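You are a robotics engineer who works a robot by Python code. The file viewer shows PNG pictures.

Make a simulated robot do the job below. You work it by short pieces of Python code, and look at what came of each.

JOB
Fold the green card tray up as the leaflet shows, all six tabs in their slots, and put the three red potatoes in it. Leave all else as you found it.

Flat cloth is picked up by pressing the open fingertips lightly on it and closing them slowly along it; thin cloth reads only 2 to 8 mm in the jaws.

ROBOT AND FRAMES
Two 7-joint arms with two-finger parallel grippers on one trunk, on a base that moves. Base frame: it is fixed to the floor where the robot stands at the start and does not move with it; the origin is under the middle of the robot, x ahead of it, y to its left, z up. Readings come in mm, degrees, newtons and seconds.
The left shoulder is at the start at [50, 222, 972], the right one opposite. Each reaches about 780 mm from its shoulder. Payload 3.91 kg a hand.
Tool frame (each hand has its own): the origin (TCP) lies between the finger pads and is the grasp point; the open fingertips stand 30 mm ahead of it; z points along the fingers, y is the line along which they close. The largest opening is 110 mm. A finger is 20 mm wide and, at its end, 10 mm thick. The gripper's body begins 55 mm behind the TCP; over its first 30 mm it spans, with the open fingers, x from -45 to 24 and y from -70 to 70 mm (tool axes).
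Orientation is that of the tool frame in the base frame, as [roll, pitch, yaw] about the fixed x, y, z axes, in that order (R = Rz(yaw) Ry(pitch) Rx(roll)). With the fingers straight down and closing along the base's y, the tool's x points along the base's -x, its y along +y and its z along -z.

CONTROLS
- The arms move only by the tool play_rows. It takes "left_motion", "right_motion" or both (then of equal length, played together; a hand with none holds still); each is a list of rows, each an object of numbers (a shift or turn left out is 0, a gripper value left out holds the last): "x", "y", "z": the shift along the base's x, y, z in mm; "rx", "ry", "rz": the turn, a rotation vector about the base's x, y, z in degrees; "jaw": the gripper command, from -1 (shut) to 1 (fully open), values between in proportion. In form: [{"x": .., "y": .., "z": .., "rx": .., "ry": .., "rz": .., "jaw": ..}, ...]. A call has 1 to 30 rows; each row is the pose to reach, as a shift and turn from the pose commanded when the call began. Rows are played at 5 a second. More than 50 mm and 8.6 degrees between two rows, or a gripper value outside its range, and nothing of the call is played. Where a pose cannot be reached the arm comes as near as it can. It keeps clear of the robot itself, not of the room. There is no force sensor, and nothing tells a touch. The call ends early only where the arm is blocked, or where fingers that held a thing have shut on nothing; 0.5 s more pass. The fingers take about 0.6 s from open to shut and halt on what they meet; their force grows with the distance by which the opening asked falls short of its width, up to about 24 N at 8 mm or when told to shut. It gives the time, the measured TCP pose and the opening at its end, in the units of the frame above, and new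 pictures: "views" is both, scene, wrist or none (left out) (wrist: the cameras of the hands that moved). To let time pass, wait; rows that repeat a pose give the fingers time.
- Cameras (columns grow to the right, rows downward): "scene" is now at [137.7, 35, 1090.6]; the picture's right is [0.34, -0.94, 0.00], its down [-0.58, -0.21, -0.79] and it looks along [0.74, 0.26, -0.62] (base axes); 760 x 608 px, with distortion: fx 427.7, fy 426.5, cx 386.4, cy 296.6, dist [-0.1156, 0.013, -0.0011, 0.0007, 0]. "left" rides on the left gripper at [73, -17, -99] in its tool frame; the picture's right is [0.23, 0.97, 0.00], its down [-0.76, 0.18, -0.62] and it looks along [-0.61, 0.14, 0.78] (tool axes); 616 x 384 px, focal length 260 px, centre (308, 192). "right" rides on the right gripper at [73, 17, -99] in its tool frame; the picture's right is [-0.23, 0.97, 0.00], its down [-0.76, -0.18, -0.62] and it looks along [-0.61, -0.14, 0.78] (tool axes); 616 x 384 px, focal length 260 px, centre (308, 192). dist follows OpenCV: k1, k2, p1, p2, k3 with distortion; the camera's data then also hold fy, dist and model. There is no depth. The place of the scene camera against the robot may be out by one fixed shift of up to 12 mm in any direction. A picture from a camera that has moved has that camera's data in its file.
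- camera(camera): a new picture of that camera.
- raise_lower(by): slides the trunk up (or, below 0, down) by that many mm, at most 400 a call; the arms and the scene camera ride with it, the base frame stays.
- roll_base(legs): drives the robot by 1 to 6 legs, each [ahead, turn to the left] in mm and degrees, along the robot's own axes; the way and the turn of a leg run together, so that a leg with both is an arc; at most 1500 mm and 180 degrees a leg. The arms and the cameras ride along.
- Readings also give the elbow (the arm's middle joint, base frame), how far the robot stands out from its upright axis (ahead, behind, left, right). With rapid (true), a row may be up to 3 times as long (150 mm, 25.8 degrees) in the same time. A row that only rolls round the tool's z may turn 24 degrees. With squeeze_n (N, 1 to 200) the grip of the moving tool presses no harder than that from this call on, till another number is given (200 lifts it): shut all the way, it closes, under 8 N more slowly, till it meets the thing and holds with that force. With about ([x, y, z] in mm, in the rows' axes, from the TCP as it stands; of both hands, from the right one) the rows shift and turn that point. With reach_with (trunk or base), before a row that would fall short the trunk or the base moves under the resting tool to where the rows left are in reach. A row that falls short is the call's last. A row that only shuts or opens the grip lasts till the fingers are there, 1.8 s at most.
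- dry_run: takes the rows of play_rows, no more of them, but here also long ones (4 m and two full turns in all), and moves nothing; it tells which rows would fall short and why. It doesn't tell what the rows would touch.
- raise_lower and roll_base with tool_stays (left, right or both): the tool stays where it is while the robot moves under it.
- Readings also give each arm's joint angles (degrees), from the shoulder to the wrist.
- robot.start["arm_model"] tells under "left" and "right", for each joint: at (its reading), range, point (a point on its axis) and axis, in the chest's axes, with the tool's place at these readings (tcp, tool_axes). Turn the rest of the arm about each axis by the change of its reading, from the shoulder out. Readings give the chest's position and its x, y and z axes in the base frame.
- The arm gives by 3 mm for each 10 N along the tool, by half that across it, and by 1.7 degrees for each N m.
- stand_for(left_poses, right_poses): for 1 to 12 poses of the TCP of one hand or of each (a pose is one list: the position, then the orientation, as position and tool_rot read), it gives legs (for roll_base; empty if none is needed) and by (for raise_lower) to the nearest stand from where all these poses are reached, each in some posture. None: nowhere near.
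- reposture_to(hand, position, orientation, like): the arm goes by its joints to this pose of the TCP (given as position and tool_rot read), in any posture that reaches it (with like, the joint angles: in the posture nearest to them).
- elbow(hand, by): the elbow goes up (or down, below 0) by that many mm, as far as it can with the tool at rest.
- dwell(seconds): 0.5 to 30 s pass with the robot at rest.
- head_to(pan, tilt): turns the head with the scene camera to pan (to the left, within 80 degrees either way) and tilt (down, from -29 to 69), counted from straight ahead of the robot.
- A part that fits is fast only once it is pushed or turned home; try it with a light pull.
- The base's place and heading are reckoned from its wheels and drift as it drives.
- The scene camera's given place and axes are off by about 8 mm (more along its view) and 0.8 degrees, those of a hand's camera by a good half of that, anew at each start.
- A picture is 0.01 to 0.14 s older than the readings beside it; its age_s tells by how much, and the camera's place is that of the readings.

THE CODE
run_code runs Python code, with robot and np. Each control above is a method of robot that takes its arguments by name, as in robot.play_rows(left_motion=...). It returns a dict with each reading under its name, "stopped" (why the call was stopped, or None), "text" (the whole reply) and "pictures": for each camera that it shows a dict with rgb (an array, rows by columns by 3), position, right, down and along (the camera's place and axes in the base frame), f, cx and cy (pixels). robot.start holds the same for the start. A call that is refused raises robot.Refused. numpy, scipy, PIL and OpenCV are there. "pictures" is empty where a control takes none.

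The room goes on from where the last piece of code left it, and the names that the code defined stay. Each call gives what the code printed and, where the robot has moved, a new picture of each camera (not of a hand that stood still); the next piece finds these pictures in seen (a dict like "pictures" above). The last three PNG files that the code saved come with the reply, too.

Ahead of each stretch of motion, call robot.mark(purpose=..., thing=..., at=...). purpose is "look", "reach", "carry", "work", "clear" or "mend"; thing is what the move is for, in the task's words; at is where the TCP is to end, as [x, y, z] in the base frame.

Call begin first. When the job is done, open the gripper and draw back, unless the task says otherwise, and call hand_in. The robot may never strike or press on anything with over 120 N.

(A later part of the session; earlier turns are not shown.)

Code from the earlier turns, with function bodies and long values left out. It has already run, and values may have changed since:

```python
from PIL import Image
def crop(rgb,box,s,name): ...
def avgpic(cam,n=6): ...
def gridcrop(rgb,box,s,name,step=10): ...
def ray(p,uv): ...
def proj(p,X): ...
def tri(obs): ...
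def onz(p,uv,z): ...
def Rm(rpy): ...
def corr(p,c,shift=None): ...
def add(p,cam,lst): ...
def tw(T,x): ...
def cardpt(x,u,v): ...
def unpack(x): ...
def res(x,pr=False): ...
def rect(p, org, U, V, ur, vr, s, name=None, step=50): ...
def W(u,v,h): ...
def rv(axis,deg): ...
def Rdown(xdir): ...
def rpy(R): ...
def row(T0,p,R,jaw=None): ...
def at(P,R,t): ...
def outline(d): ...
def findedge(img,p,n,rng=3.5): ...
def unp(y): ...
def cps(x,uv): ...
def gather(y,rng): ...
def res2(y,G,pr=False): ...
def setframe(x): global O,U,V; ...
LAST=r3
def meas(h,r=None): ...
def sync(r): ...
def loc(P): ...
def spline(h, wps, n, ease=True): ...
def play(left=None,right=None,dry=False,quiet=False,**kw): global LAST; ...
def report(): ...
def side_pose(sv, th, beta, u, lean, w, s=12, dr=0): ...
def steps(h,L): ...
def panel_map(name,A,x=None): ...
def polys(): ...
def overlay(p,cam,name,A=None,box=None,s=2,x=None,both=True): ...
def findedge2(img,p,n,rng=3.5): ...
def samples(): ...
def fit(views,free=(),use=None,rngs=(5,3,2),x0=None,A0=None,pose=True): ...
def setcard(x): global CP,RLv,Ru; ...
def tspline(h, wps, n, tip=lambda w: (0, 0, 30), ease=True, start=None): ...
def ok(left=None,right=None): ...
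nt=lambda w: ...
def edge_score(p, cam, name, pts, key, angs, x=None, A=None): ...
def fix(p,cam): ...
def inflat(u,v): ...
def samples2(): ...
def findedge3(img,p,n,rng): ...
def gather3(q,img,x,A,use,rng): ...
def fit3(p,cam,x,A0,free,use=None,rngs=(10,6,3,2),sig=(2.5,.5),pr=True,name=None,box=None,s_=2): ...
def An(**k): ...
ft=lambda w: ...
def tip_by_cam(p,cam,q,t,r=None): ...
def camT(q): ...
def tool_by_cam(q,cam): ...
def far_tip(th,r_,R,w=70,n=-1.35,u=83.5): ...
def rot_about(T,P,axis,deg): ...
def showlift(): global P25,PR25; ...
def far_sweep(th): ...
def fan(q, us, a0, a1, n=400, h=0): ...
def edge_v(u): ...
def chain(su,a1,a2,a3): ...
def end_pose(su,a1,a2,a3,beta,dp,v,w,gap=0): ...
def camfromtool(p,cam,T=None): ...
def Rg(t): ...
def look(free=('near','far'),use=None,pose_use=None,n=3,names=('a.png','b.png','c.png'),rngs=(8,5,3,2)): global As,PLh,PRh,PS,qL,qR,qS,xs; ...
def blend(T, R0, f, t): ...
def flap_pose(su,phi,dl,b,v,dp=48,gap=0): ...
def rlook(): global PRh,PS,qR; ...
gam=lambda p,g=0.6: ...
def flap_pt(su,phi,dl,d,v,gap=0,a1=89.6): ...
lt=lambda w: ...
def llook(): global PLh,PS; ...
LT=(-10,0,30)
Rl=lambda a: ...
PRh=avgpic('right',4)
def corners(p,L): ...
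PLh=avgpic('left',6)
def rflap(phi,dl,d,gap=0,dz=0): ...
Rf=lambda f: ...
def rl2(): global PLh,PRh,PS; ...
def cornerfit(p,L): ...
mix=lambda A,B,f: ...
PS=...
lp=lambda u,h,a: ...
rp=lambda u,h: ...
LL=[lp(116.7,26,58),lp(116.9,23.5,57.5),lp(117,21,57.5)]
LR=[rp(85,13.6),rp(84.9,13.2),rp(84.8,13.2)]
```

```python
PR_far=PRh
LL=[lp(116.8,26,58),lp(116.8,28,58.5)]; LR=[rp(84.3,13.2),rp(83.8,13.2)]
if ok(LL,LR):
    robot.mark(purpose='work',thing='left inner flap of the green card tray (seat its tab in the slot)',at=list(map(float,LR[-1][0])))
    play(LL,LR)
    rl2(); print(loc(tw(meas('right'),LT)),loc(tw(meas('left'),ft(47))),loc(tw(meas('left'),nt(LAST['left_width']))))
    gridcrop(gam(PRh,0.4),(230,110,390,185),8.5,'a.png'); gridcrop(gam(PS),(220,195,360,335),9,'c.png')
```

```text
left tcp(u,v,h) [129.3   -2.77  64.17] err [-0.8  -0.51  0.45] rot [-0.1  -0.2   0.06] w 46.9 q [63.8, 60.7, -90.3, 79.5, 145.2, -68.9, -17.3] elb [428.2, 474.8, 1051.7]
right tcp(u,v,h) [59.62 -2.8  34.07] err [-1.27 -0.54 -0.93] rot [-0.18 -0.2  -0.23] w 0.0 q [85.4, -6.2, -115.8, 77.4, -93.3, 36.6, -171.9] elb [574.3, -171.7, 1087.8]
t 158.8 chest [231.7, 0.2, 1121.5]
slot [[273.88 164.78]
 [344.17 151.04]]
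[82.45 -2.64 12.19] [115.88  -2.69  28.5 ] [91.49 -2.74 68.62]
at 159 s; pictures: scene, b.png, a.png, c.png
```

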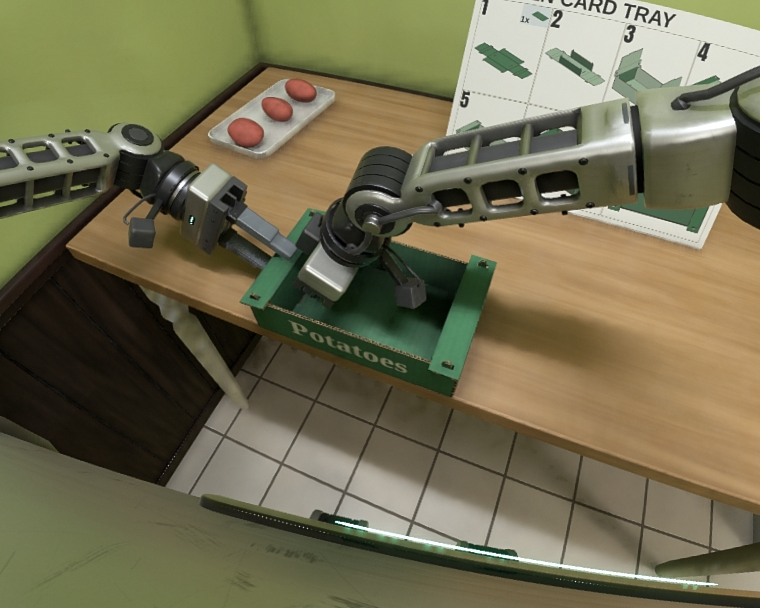

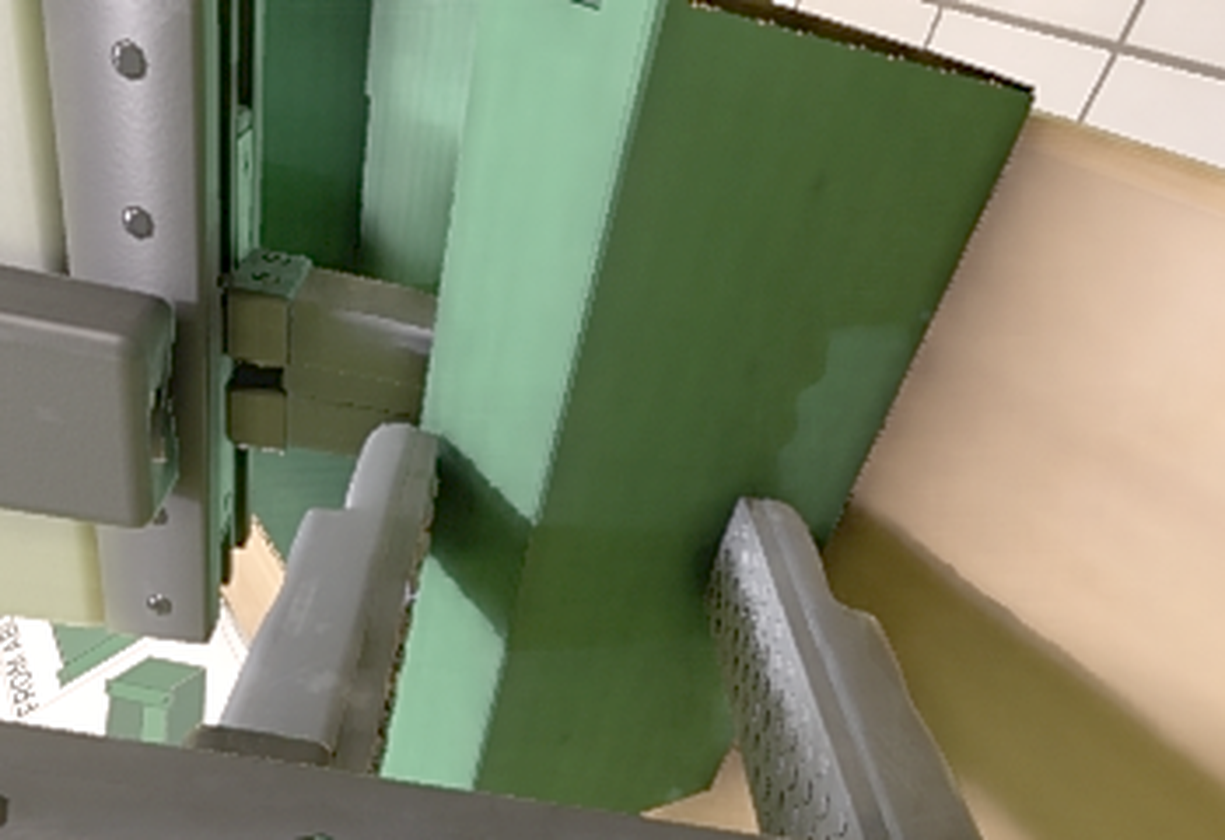

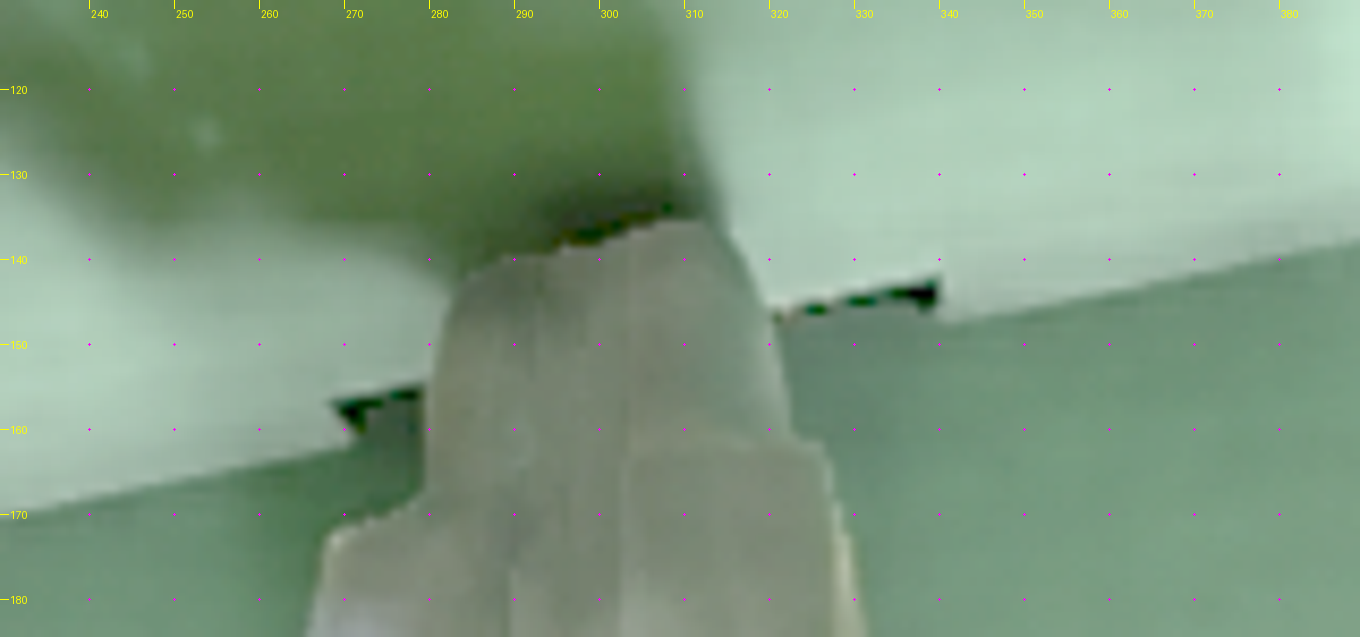

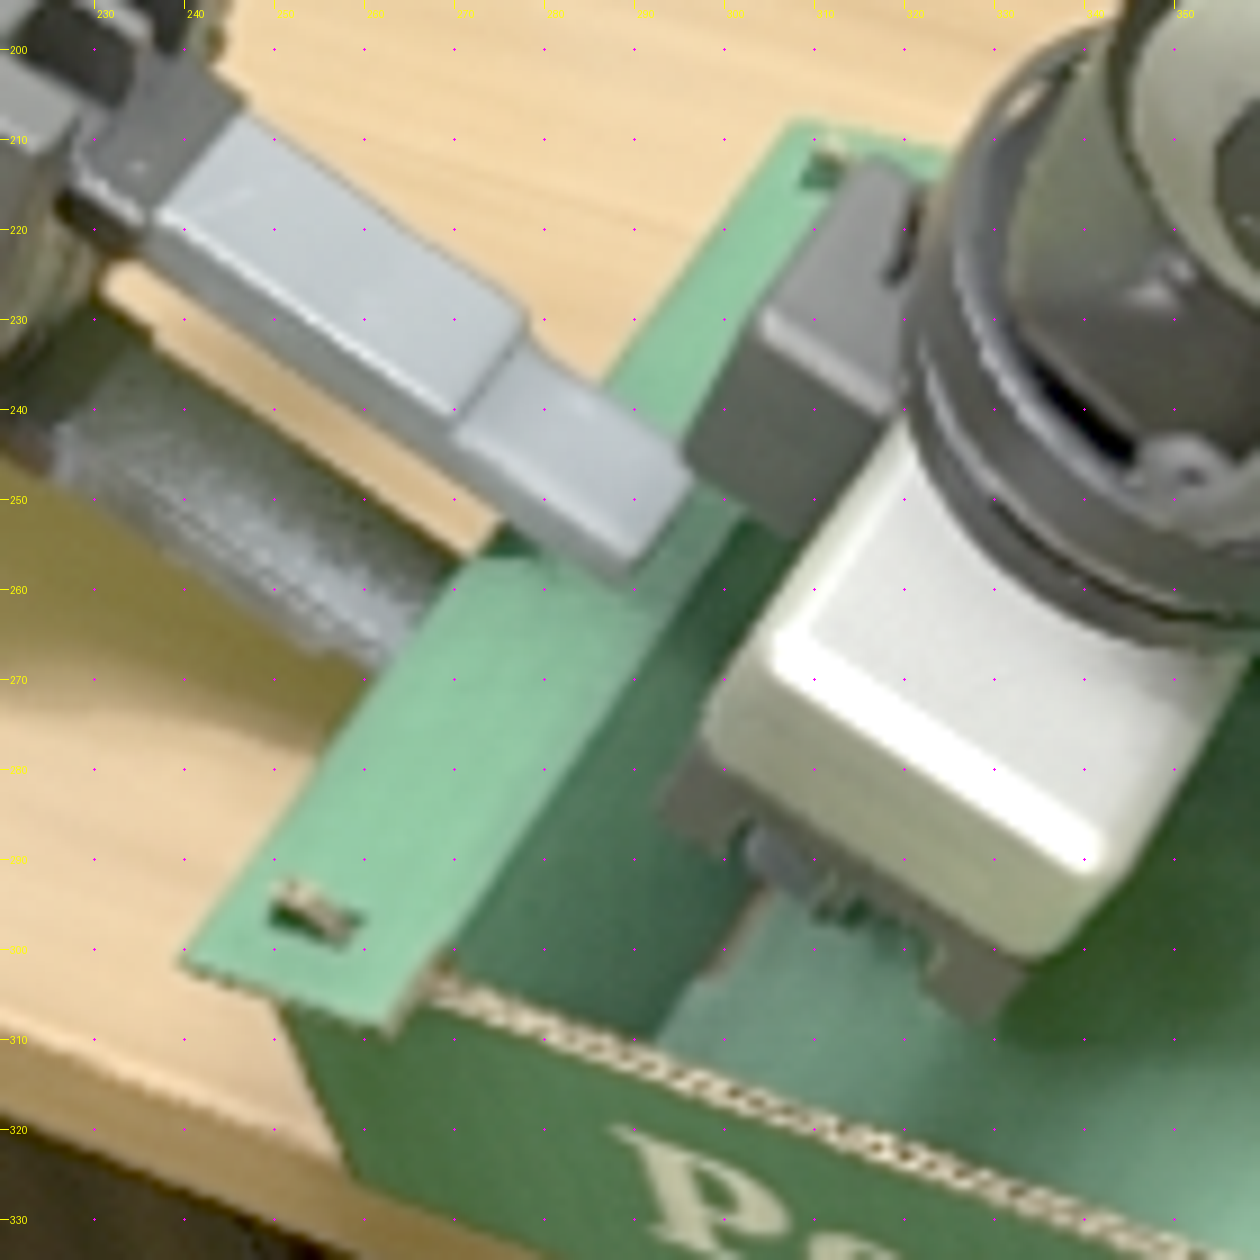

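```python
def lin(p): return (p['rgb']/255.)**2.2
def edgey(img,x,y0,r=3):
    ys=np.arange(int(round(y0))-r,int(round(y0))+r+1); g=img[ys,x]; a,b=g[0],g[-1]
    return ys[0]-0.5+((g-b)/(a-b)).sum()
def footprof(p,y230,y390,xs1=range(235,262),xs2=range(345,385),xt=list(range(273,279))+list(range(323,334))):
    I=p['rgb'].astype(float); X=np.array(list(xs1)+list(xs2)); Y=[edgey(I[...,1],x,y230+(y390-y230)*(x-230)/160) for x in X]
    c=np.polyfit(X,Y,1); pts=[]
    for x in xt:
        for y in range(int(np.polyval(c,x))-9,int(np.polyval(c,x))+2): pts.append((y-np.polyval(c,x),*I[y,x]))
    pts=np.array(pts); print('shoulder y@305',round(np.polyval(c,305),2),'slope',round(c[0],4))
    for t in np.arange(-8,-1,0.5):
        m=(pts[:,0]>=t)&(pts[:,0]<t+.5); print(t+.25,pts[m,1:].mean(0).round(),end='; ')
    print()
footprof(PR_far,169.6,137.5); footprof(PRh,170.4,137.8)
ims=[]
for k,cam,b in [('PL19','left',(55,45,175,115)),('PL31','left',(280,80,400,150))]:
    gridcrop(gam(globals()[k]),b,8,'t.png'); ims.append(np.array(Image.open('t.png')))
Image.fromarray(np.vstack(ims)).save('t.png')
PS=avgpic('scene',12); gridcrop(gam(PS),(280,280,320,320),25,'s.png',step=5)
```

```text
shoulder y@305 154.2 slope -0.202
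-7.75 [56. 78. 63.]; -7.25 [54. 74. 60.]; -6.75 [60. 79. 65.]; -6.25 [50. 67. 55.]; -5.75 [32. 46. 35.]; -5.25 [19. 29. 21.]; -4.75 [ 3. 12.  4.]; -4.25 [2. 8. 2.]; -3.75 [ 9. 18. 11.]; -3.25 [10. 18. 12.]; -2.75 [12. 21. 14.]; -2.25 [10. 18. 12.]; -1.75 [11. 20. 13.]; -1.25 [ 9. 18. 11.]; 
shoulder y@305 154.69 slope -0.2037
-7.75 [57. 80. 64.]; -7.25 [56. 76. 62.]; -6.75 [60. 81. 67.]; -6.25 [56. 73. 60.]; -5.75 [35. 50. 39.]; -5.25 [21. 32. 23.]; -4.75 [ 5. 15.  7.]; -4.25 [ 4. 10.  4.]; -3.75 [11. 20. 13.]; -3.25 [11. 20. 13.]; -2.75 [13. 22. 15.]; -2.25 [11. 20. 13.]; -1.75 [11. 22. 14.]; -1.25 [10. 20. 12.];
at 159 s; pictures: t.png, s.png
```

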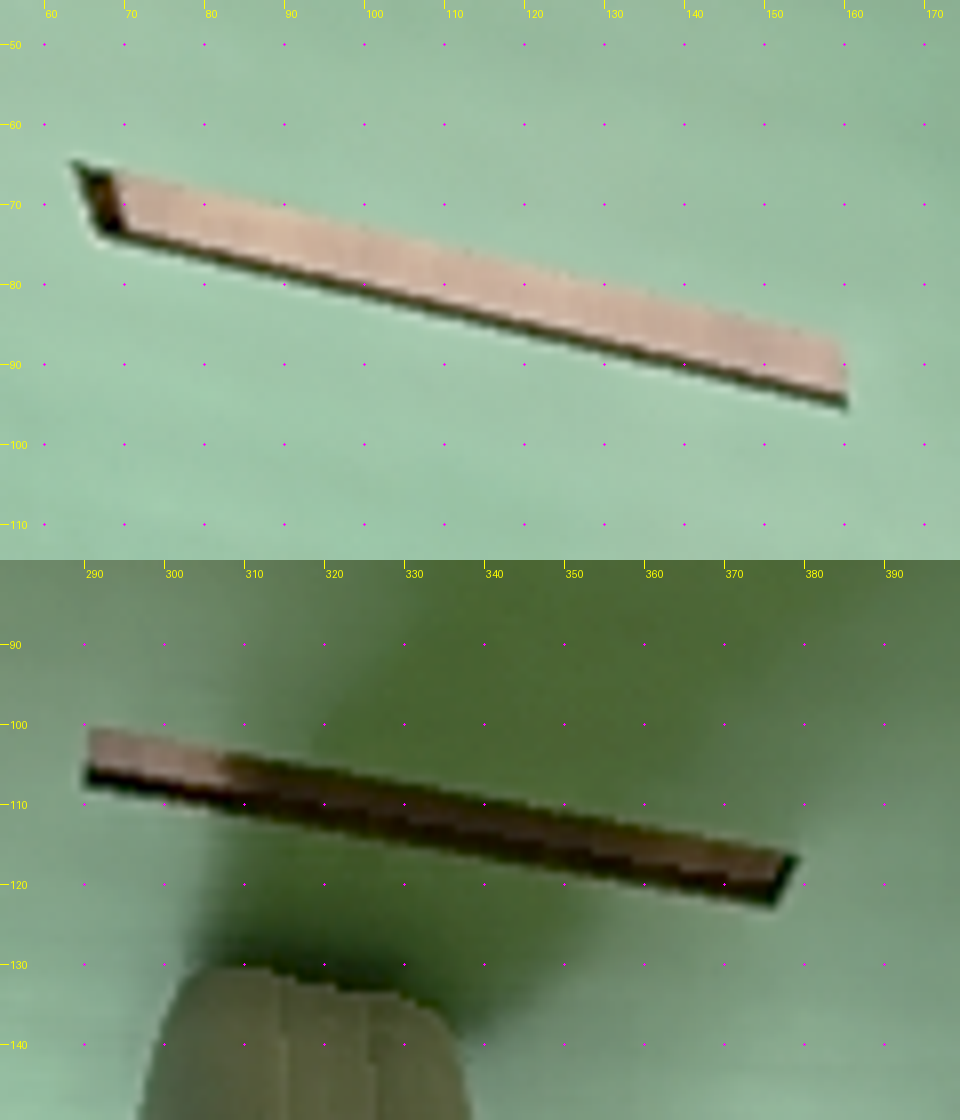

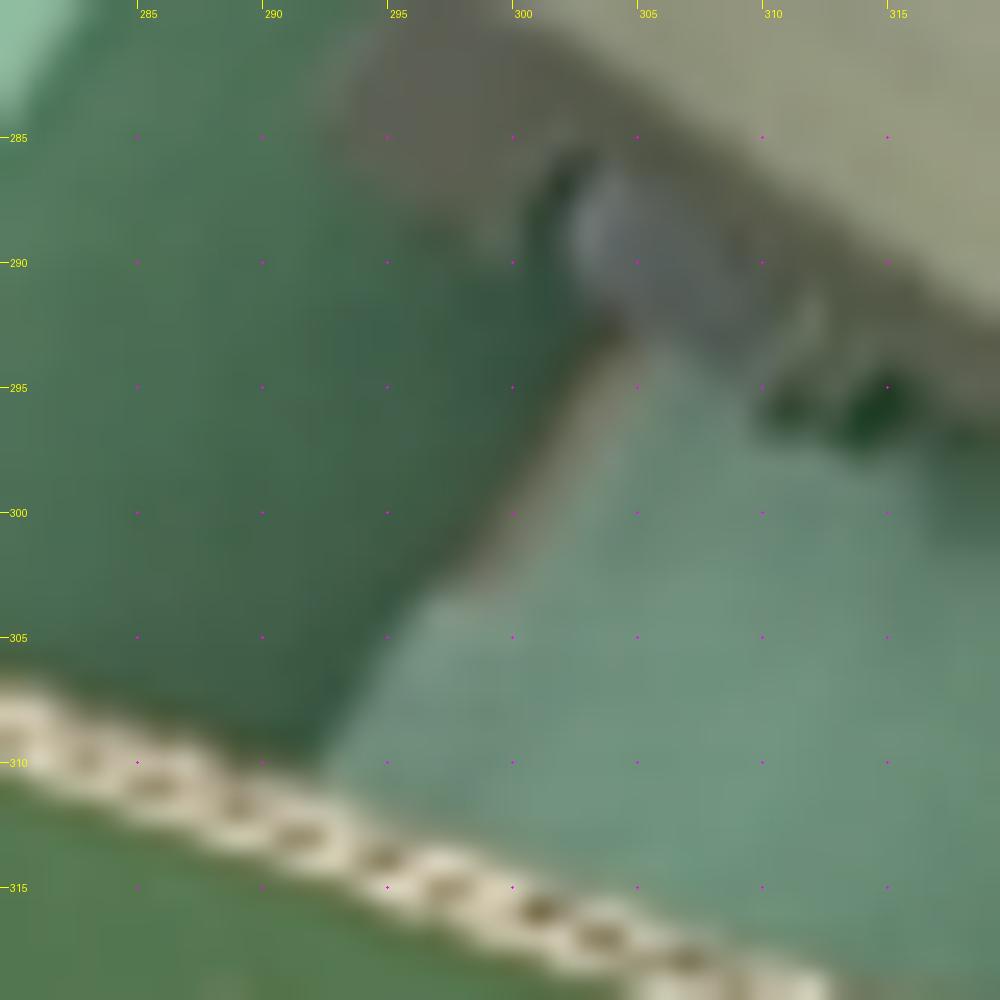

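```python
LL=[lp(116.8,29,61)]; LR=[rp(83.5,13.2)]
if ok(LL,LR):
    robot.mark(purpose='work',thing='left inner flap of the green card tray (seat its tab in the slot)',at=list(map(float,LR[-1][0])))
    play(LL,LR)
    rl2(); print(loc(tw(meas('right'),LT)),loc(tw(meas('left'),ft(47))),loc(tw(meas('left'),nt(LAST['left_width']))))
    gridcrop(gam(PRh,0.4),(230,110,390,185),8.5,'a.png'); gridcrop(gam(PS),(220,195,360,335),9,'c.png'); footprof(PRh,170.2,137.7)
```

```text
left tcp(u,v,h) [131.13  -1.69  62.97] err [-0.51  0.57 -1.13] rot [-0.1   0.    0.06] w 46.7 q [62.5, 60.1, -89.4, 77.3, 147.4, -70.8, -19.4] elb [428.8, 473.3, 1044.7]
right tcp(u,v,h) [59.25 -3.14 34.27] err [-1.34 -0.88 -0.73] rot [-0.18 -0.2  -0.23] w 0.0 q [85.5, -6.1, -115.9, 77.6, -93.5, 36.5, -171.6] elb [572.1, -169.7, 1090.3]
t 159.5 chest [231.7, 0.2, 1121.7]
slot [[273.54 164.86]
 [343.61 151.21]]
[82.09 -2.98 12.39] [116.29  -1.61  27.87] [93.57 -1.66 68.84]
shoulder y@305 154.74 slope -0.202
-7.75 [55. 77. 62.]; -7.25 [60. 82. 66.]; -6.75 [58. 78. 64.]; -6.25 [63. 79. 65.]; -5.75 [38. 53. 41.]; -5.25 [28. 39. 28.]; -4.75 [ 7. 18.  9.]; -4.25 [ 7. 13.  6.]; -3.75 [10. 18. 11.]; -3.25 [14. 22. 15.]; -2.75 [12. 21. 14.]; -2.25 [13. 23. 15.]; -1.75 [10. 20. 12.]; -1.25 [12. 23. 14.];
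at 159 s; pictures: scene, b.png, a.png, c.png
```

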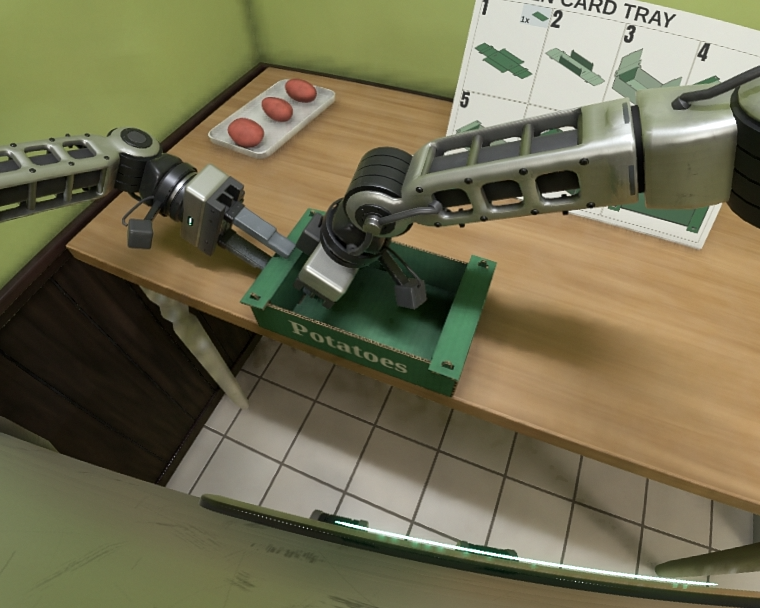

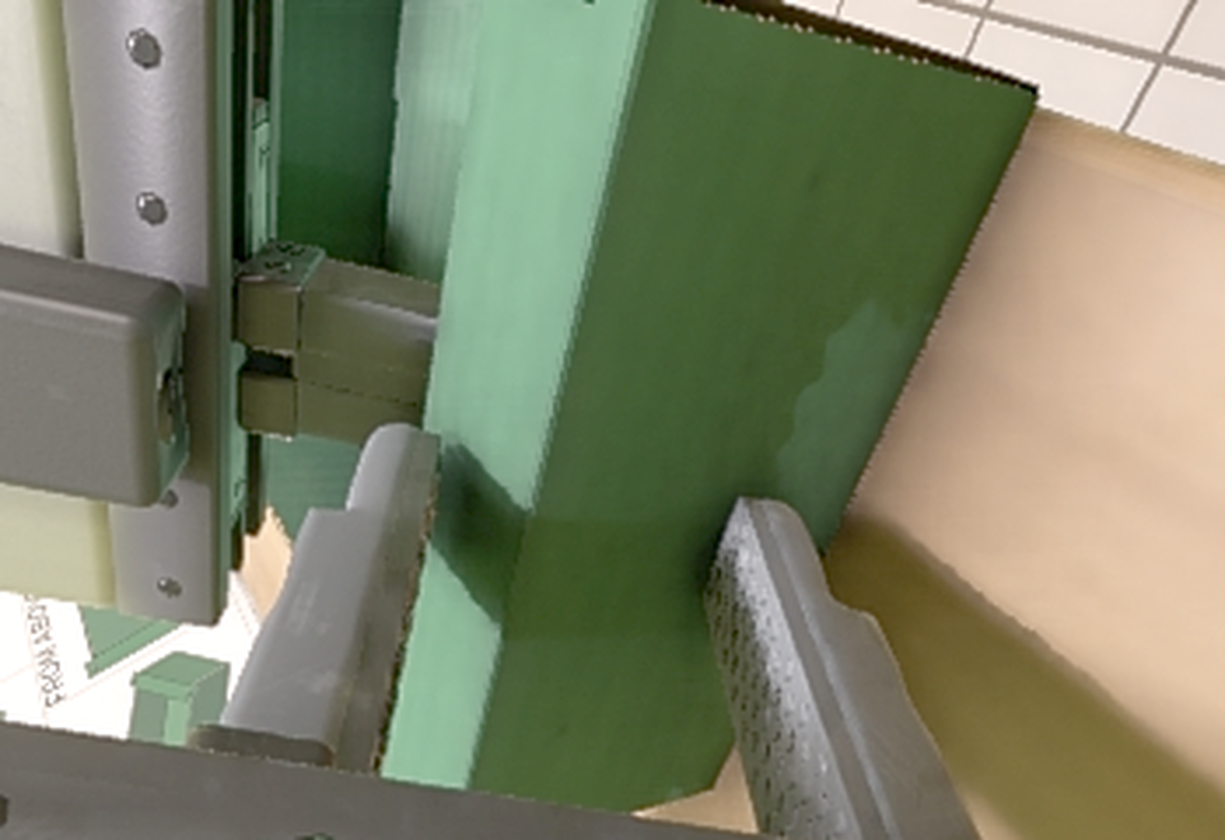

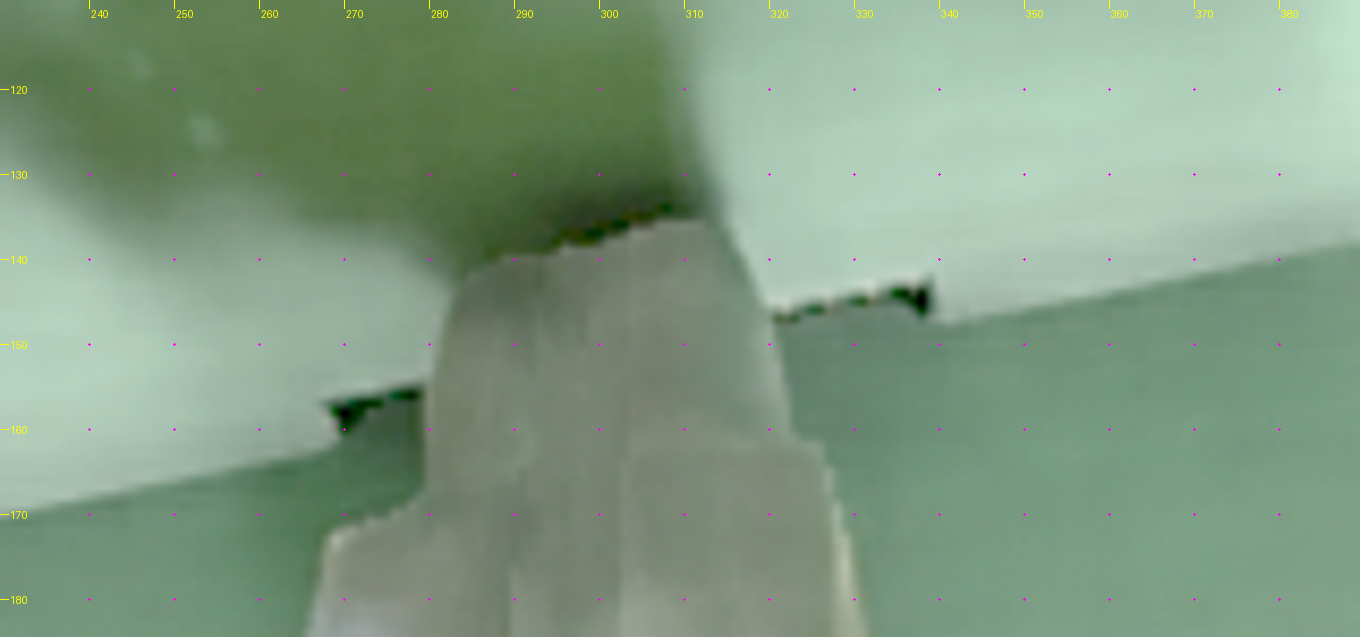

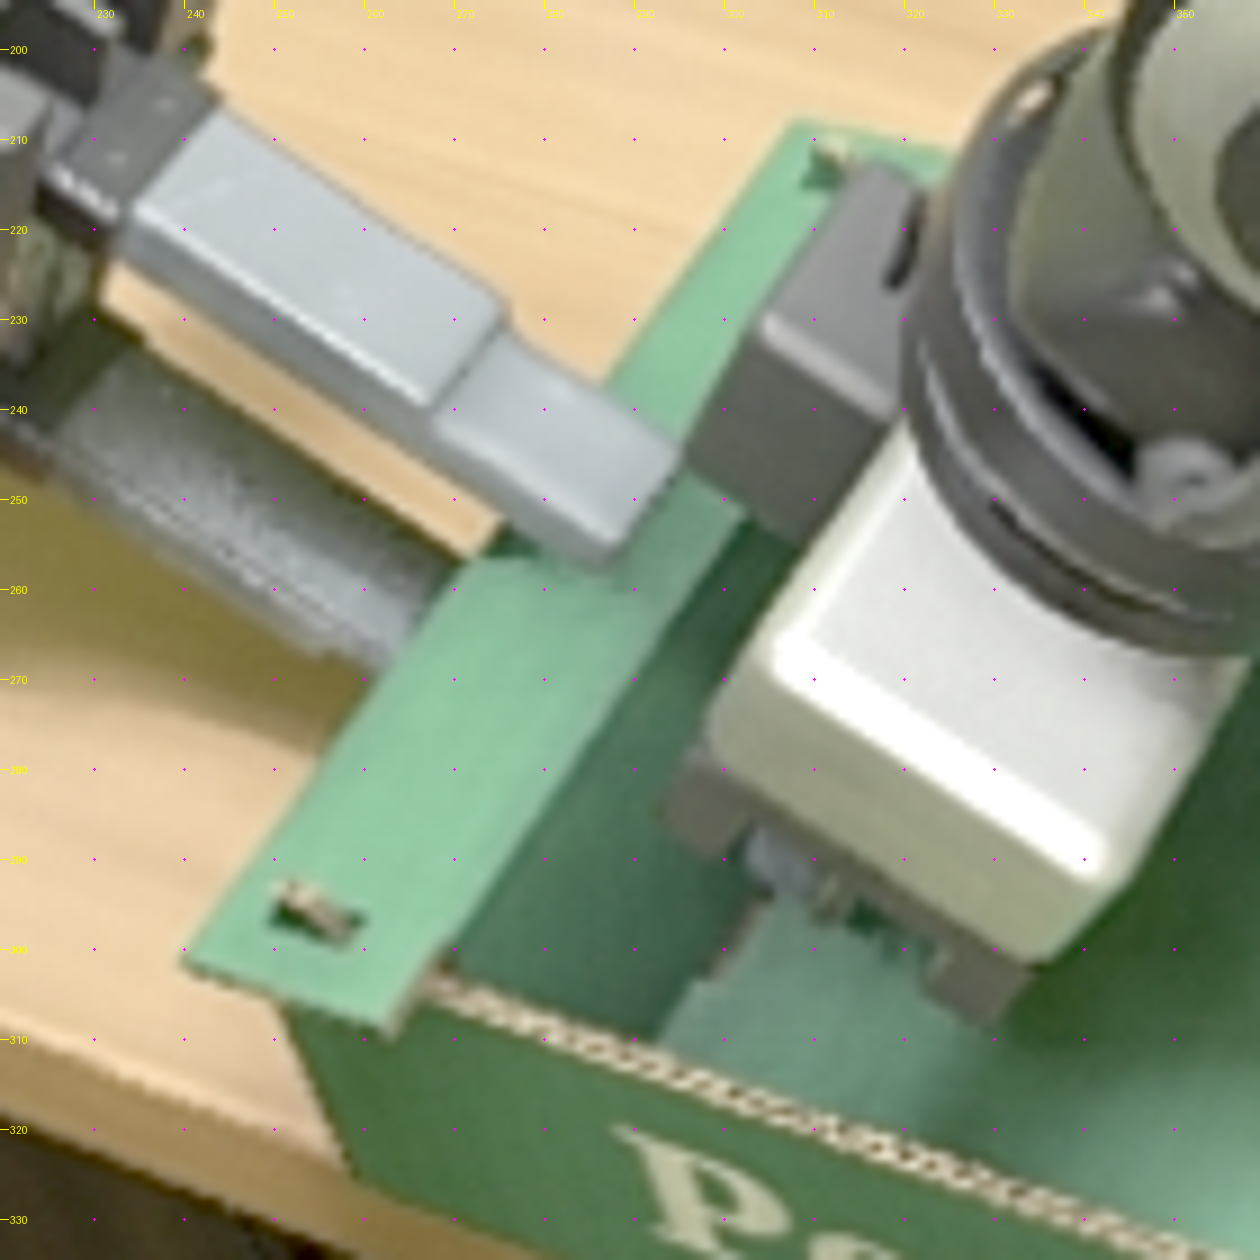

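```python
LR=[rp(82.5,13.2)]
PSb=PS; PLb=PLh
if ok(None,LR):
    play(None,LR)
    rl2(); print(loc(tw(meas('right'),LT)),loc(tw(meas('left'),ft(47))),loc(tw(meas('left'),nt(LAST['left_width']))))
    gridcrop(gam(PRh,0.4),(230,110,390,185),8.5,'a.png'); gridcrop(gam(PS),(220,195,360,335),9,'c.png'); footprof(PRh,170.2,137.7)
```

```text
left tcp(u,v,h) [131.07  -1.47  63.07] err [-0.57  0.79 -1.03] rot [-0.2   0.    0.06] w 46.7 q [62.5, 60.1, -89.4, 77.3, 147.4, -70.7, -19.4] elb [428.5, 467.6, 1044.3]
right tcp(u,v,h) [58.61 -3.83 33.77] err [-0.98 -1.57 -1.23] rot [-0.18 -0.2  -0.23] w 0.0 q [85.5, -5.9, -115.9, 78.0, -93.7, 36.5, -171.4] elb [572.5, -173.3, 1087.8]
t 159.9 chest [231.7, 0.2, 1121.7]
slot [[270.45 164.57]
 [339.76 150.9 ]]
[81.45 -3.67 11.89] [116.23  -1.33  27.97] [93.51 -1.45 68.94]
shoulder y@305 155.85 slope -0.2053
-7.75 [59. 82. 66.]; -7.25 [58. 79. 63.]; -6.75 [64. 83. 67.]; -6.25 [63. 79. 65.]; -5.75 [58. 71. 58.]; -5.25 [38. 47. 36.]; -4.75 [20. 28. 18.]; -4.25 [ 8. 13.  6.]; -3.75 [ 8. 16.  8.]; -3.25 [11. 19. 12.]; -2.75 [14. 23. 16.]; -2.25 [11. 20. 13.]; -1.75 [12. 22. 15.]; -1.25 [10. 20. 12.];
at 160 s; pictures: scene, b.png, a.png, c.png
```

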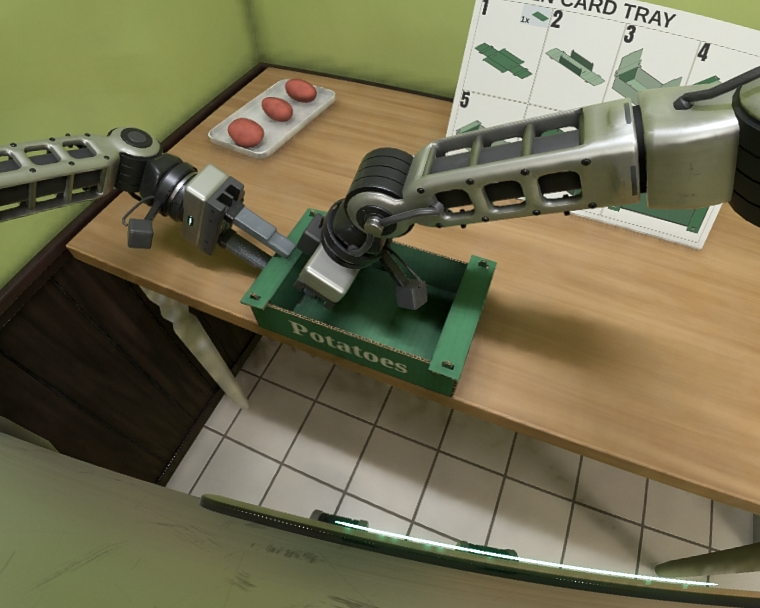

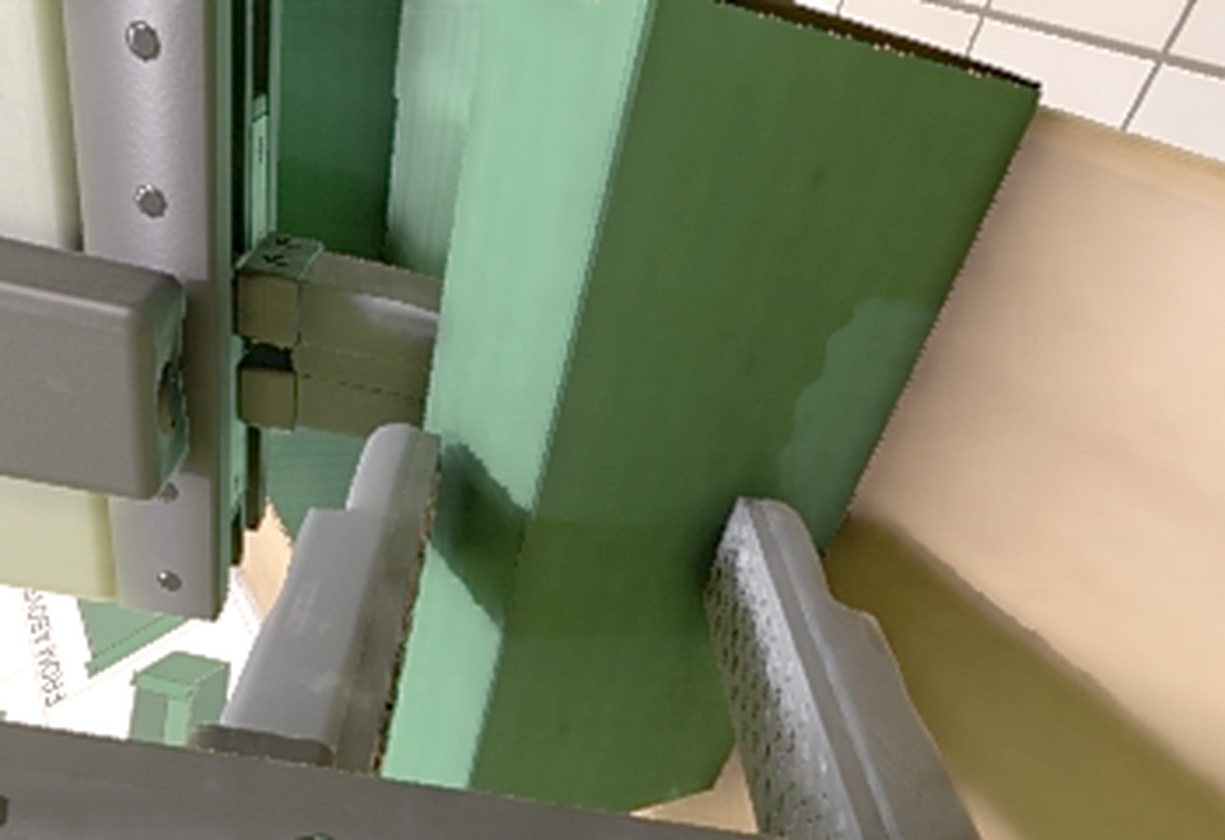

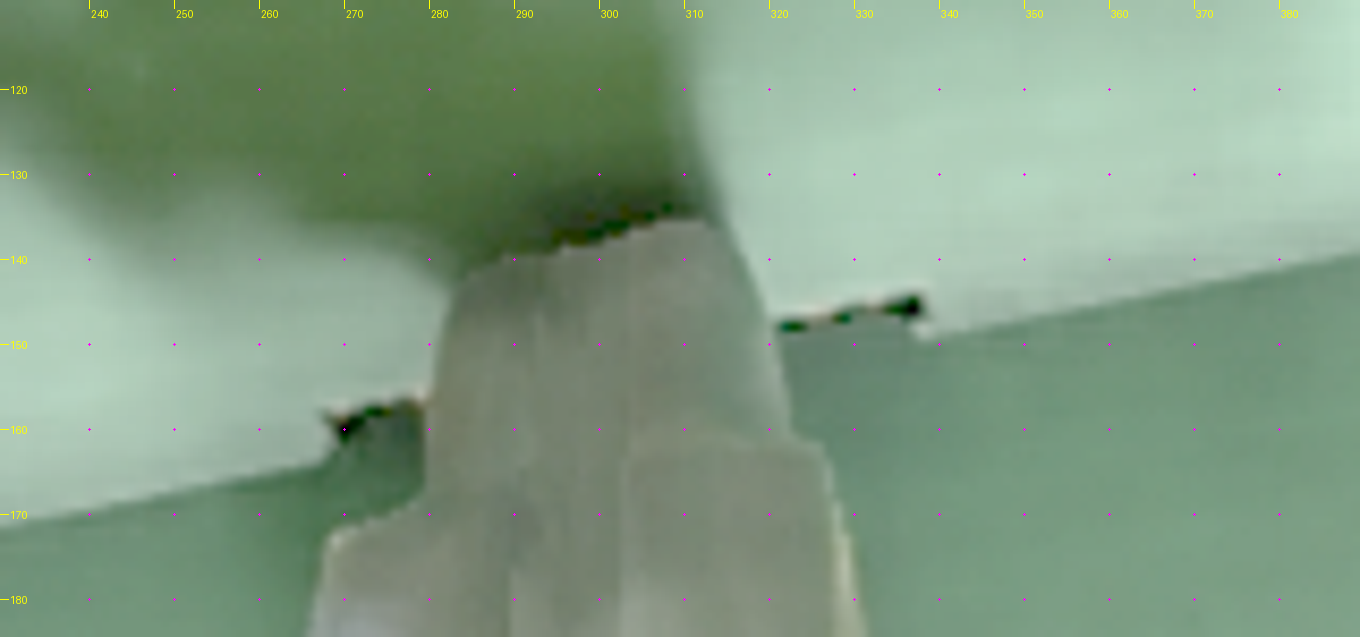

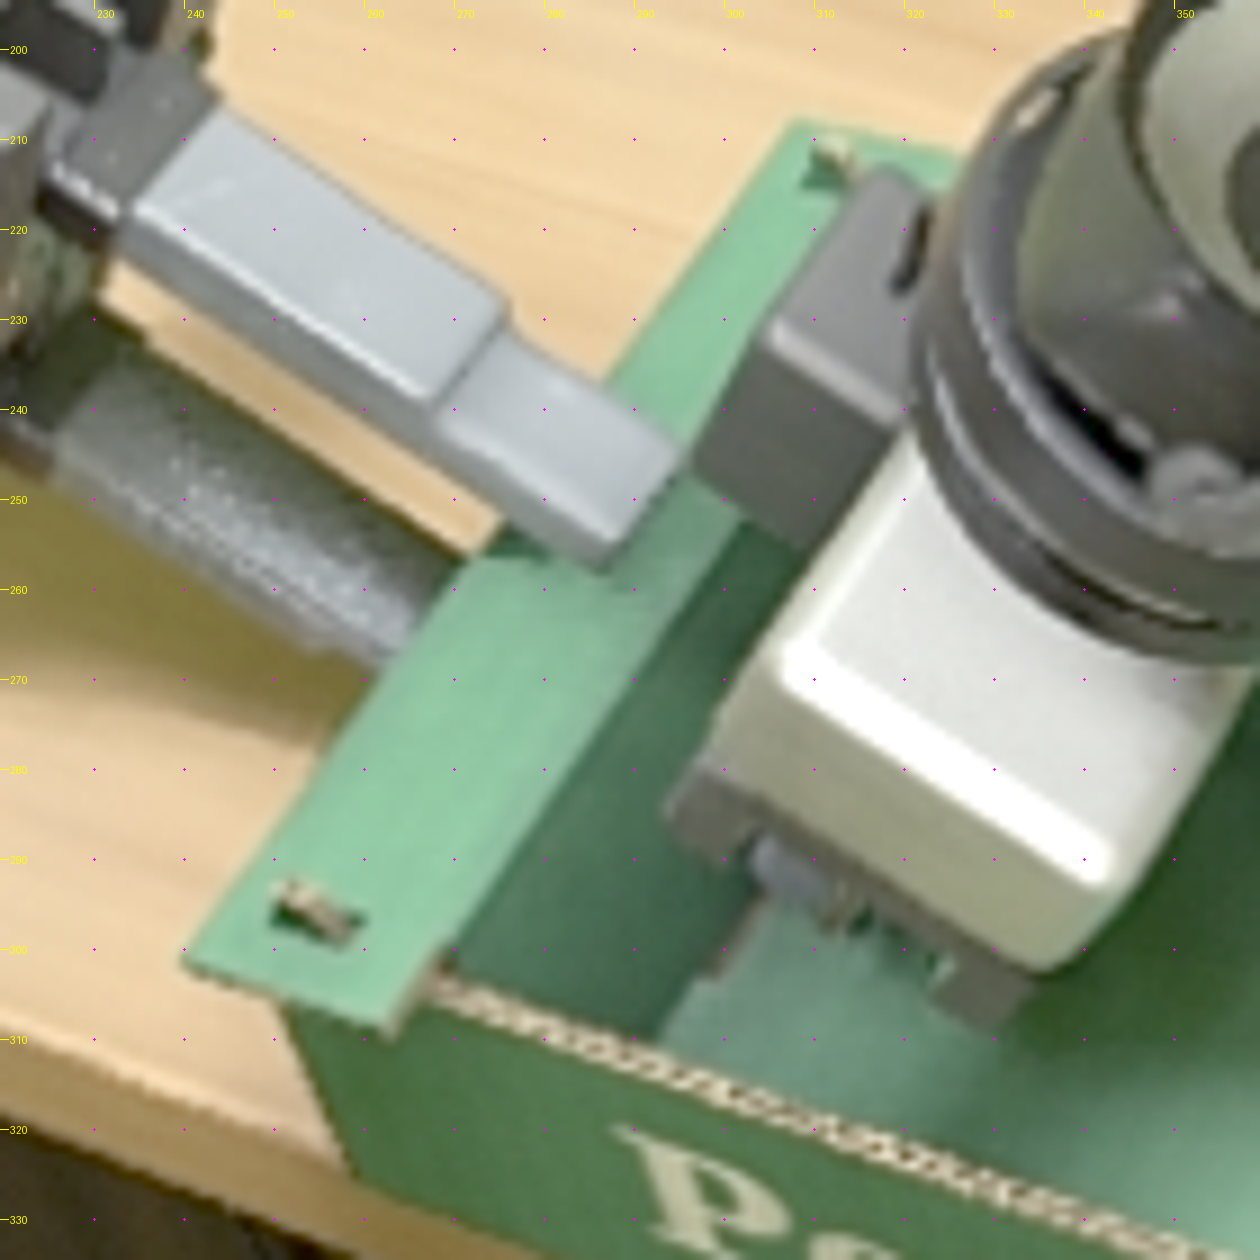

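```python
LL=[lp(117,29,61),lp(117,25.5,60),lp(117.3,22.5,59.5),lp(117.5,20,59.5)]; LR=[rp(82.1,13.2)]*4
if ok(LL,LR):
    robot.mark(purpose='work',thing='left ledge of the green card tray (press the tab into its slot)',at=list(map(float,LL[-1][0])))
    play(LL[1:],LR[1:])
    rl2(); print(loc(tw(meas('right'),LT)),loc(tw(meas('left'),ft(47))),loc(tw(meas('left'),nt(LAST['left_width']))))
    gridcrop(gam(PRh,0.4),(230,110,390,185),8.5,'a.png'); gridcrop(gam(PS),(220,195,360,335),9,'c.png'); footprof(PRh,170.2,137.7)
```

```text
left tcp(u,v,h) [130.2   -1.21  60.47] err [-1.22  1.05  4.99] rot [-0.2  -0.8   0.06] w 48.6 q [62.3, 59.9, -89.4, 77.2, 146.9, -70.5, -19.5] elb [428.4, 469.5, 1043.4]
right tcp(u,v,h) [58.46 -4.11 34.07] err [-0.73 -1.85 -0.93] rot [-0.    0.   -0.14] w 0.0 q [85.5, -5.9, -116.0, 78.0, -93.7, 36.4, -171.4] elb [572.5, -173.3, 1087.8]
t 160.8 chest [230.4, 1.9, 1122.2]
slot [[270.28 164.29]
 [339.48 150.71]]
[81.37 -4.05 12.27] [115.79  -1.07  25.19] [92.11 -1.19 66.71]
shoulder y@305 155.47 slope -0.2033
-7.75 [57. 80. 64.]; -7.25 [61. 83. 67.]; -6.75 [60. 81. 67.]; -6.25 [64. 82. 68.]; -5.75 [45. 60. 48.]; -5.25 [30. 42. 32.]; -4.75 [12. 22. 13.]; -4.25 [ 5. 12.  5.]; -3.75 [ 9. 17. 10.]; -3.25 [12. 21. 14.]; -2.75 [13. 22. 14.]; -2.25 [13. 22. 15.]; -1.75 [12. 22. 14.]; -1.25 [12. 22. 15.];
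at 161 s; pictures: scene, b.png, a.png, c.png
```

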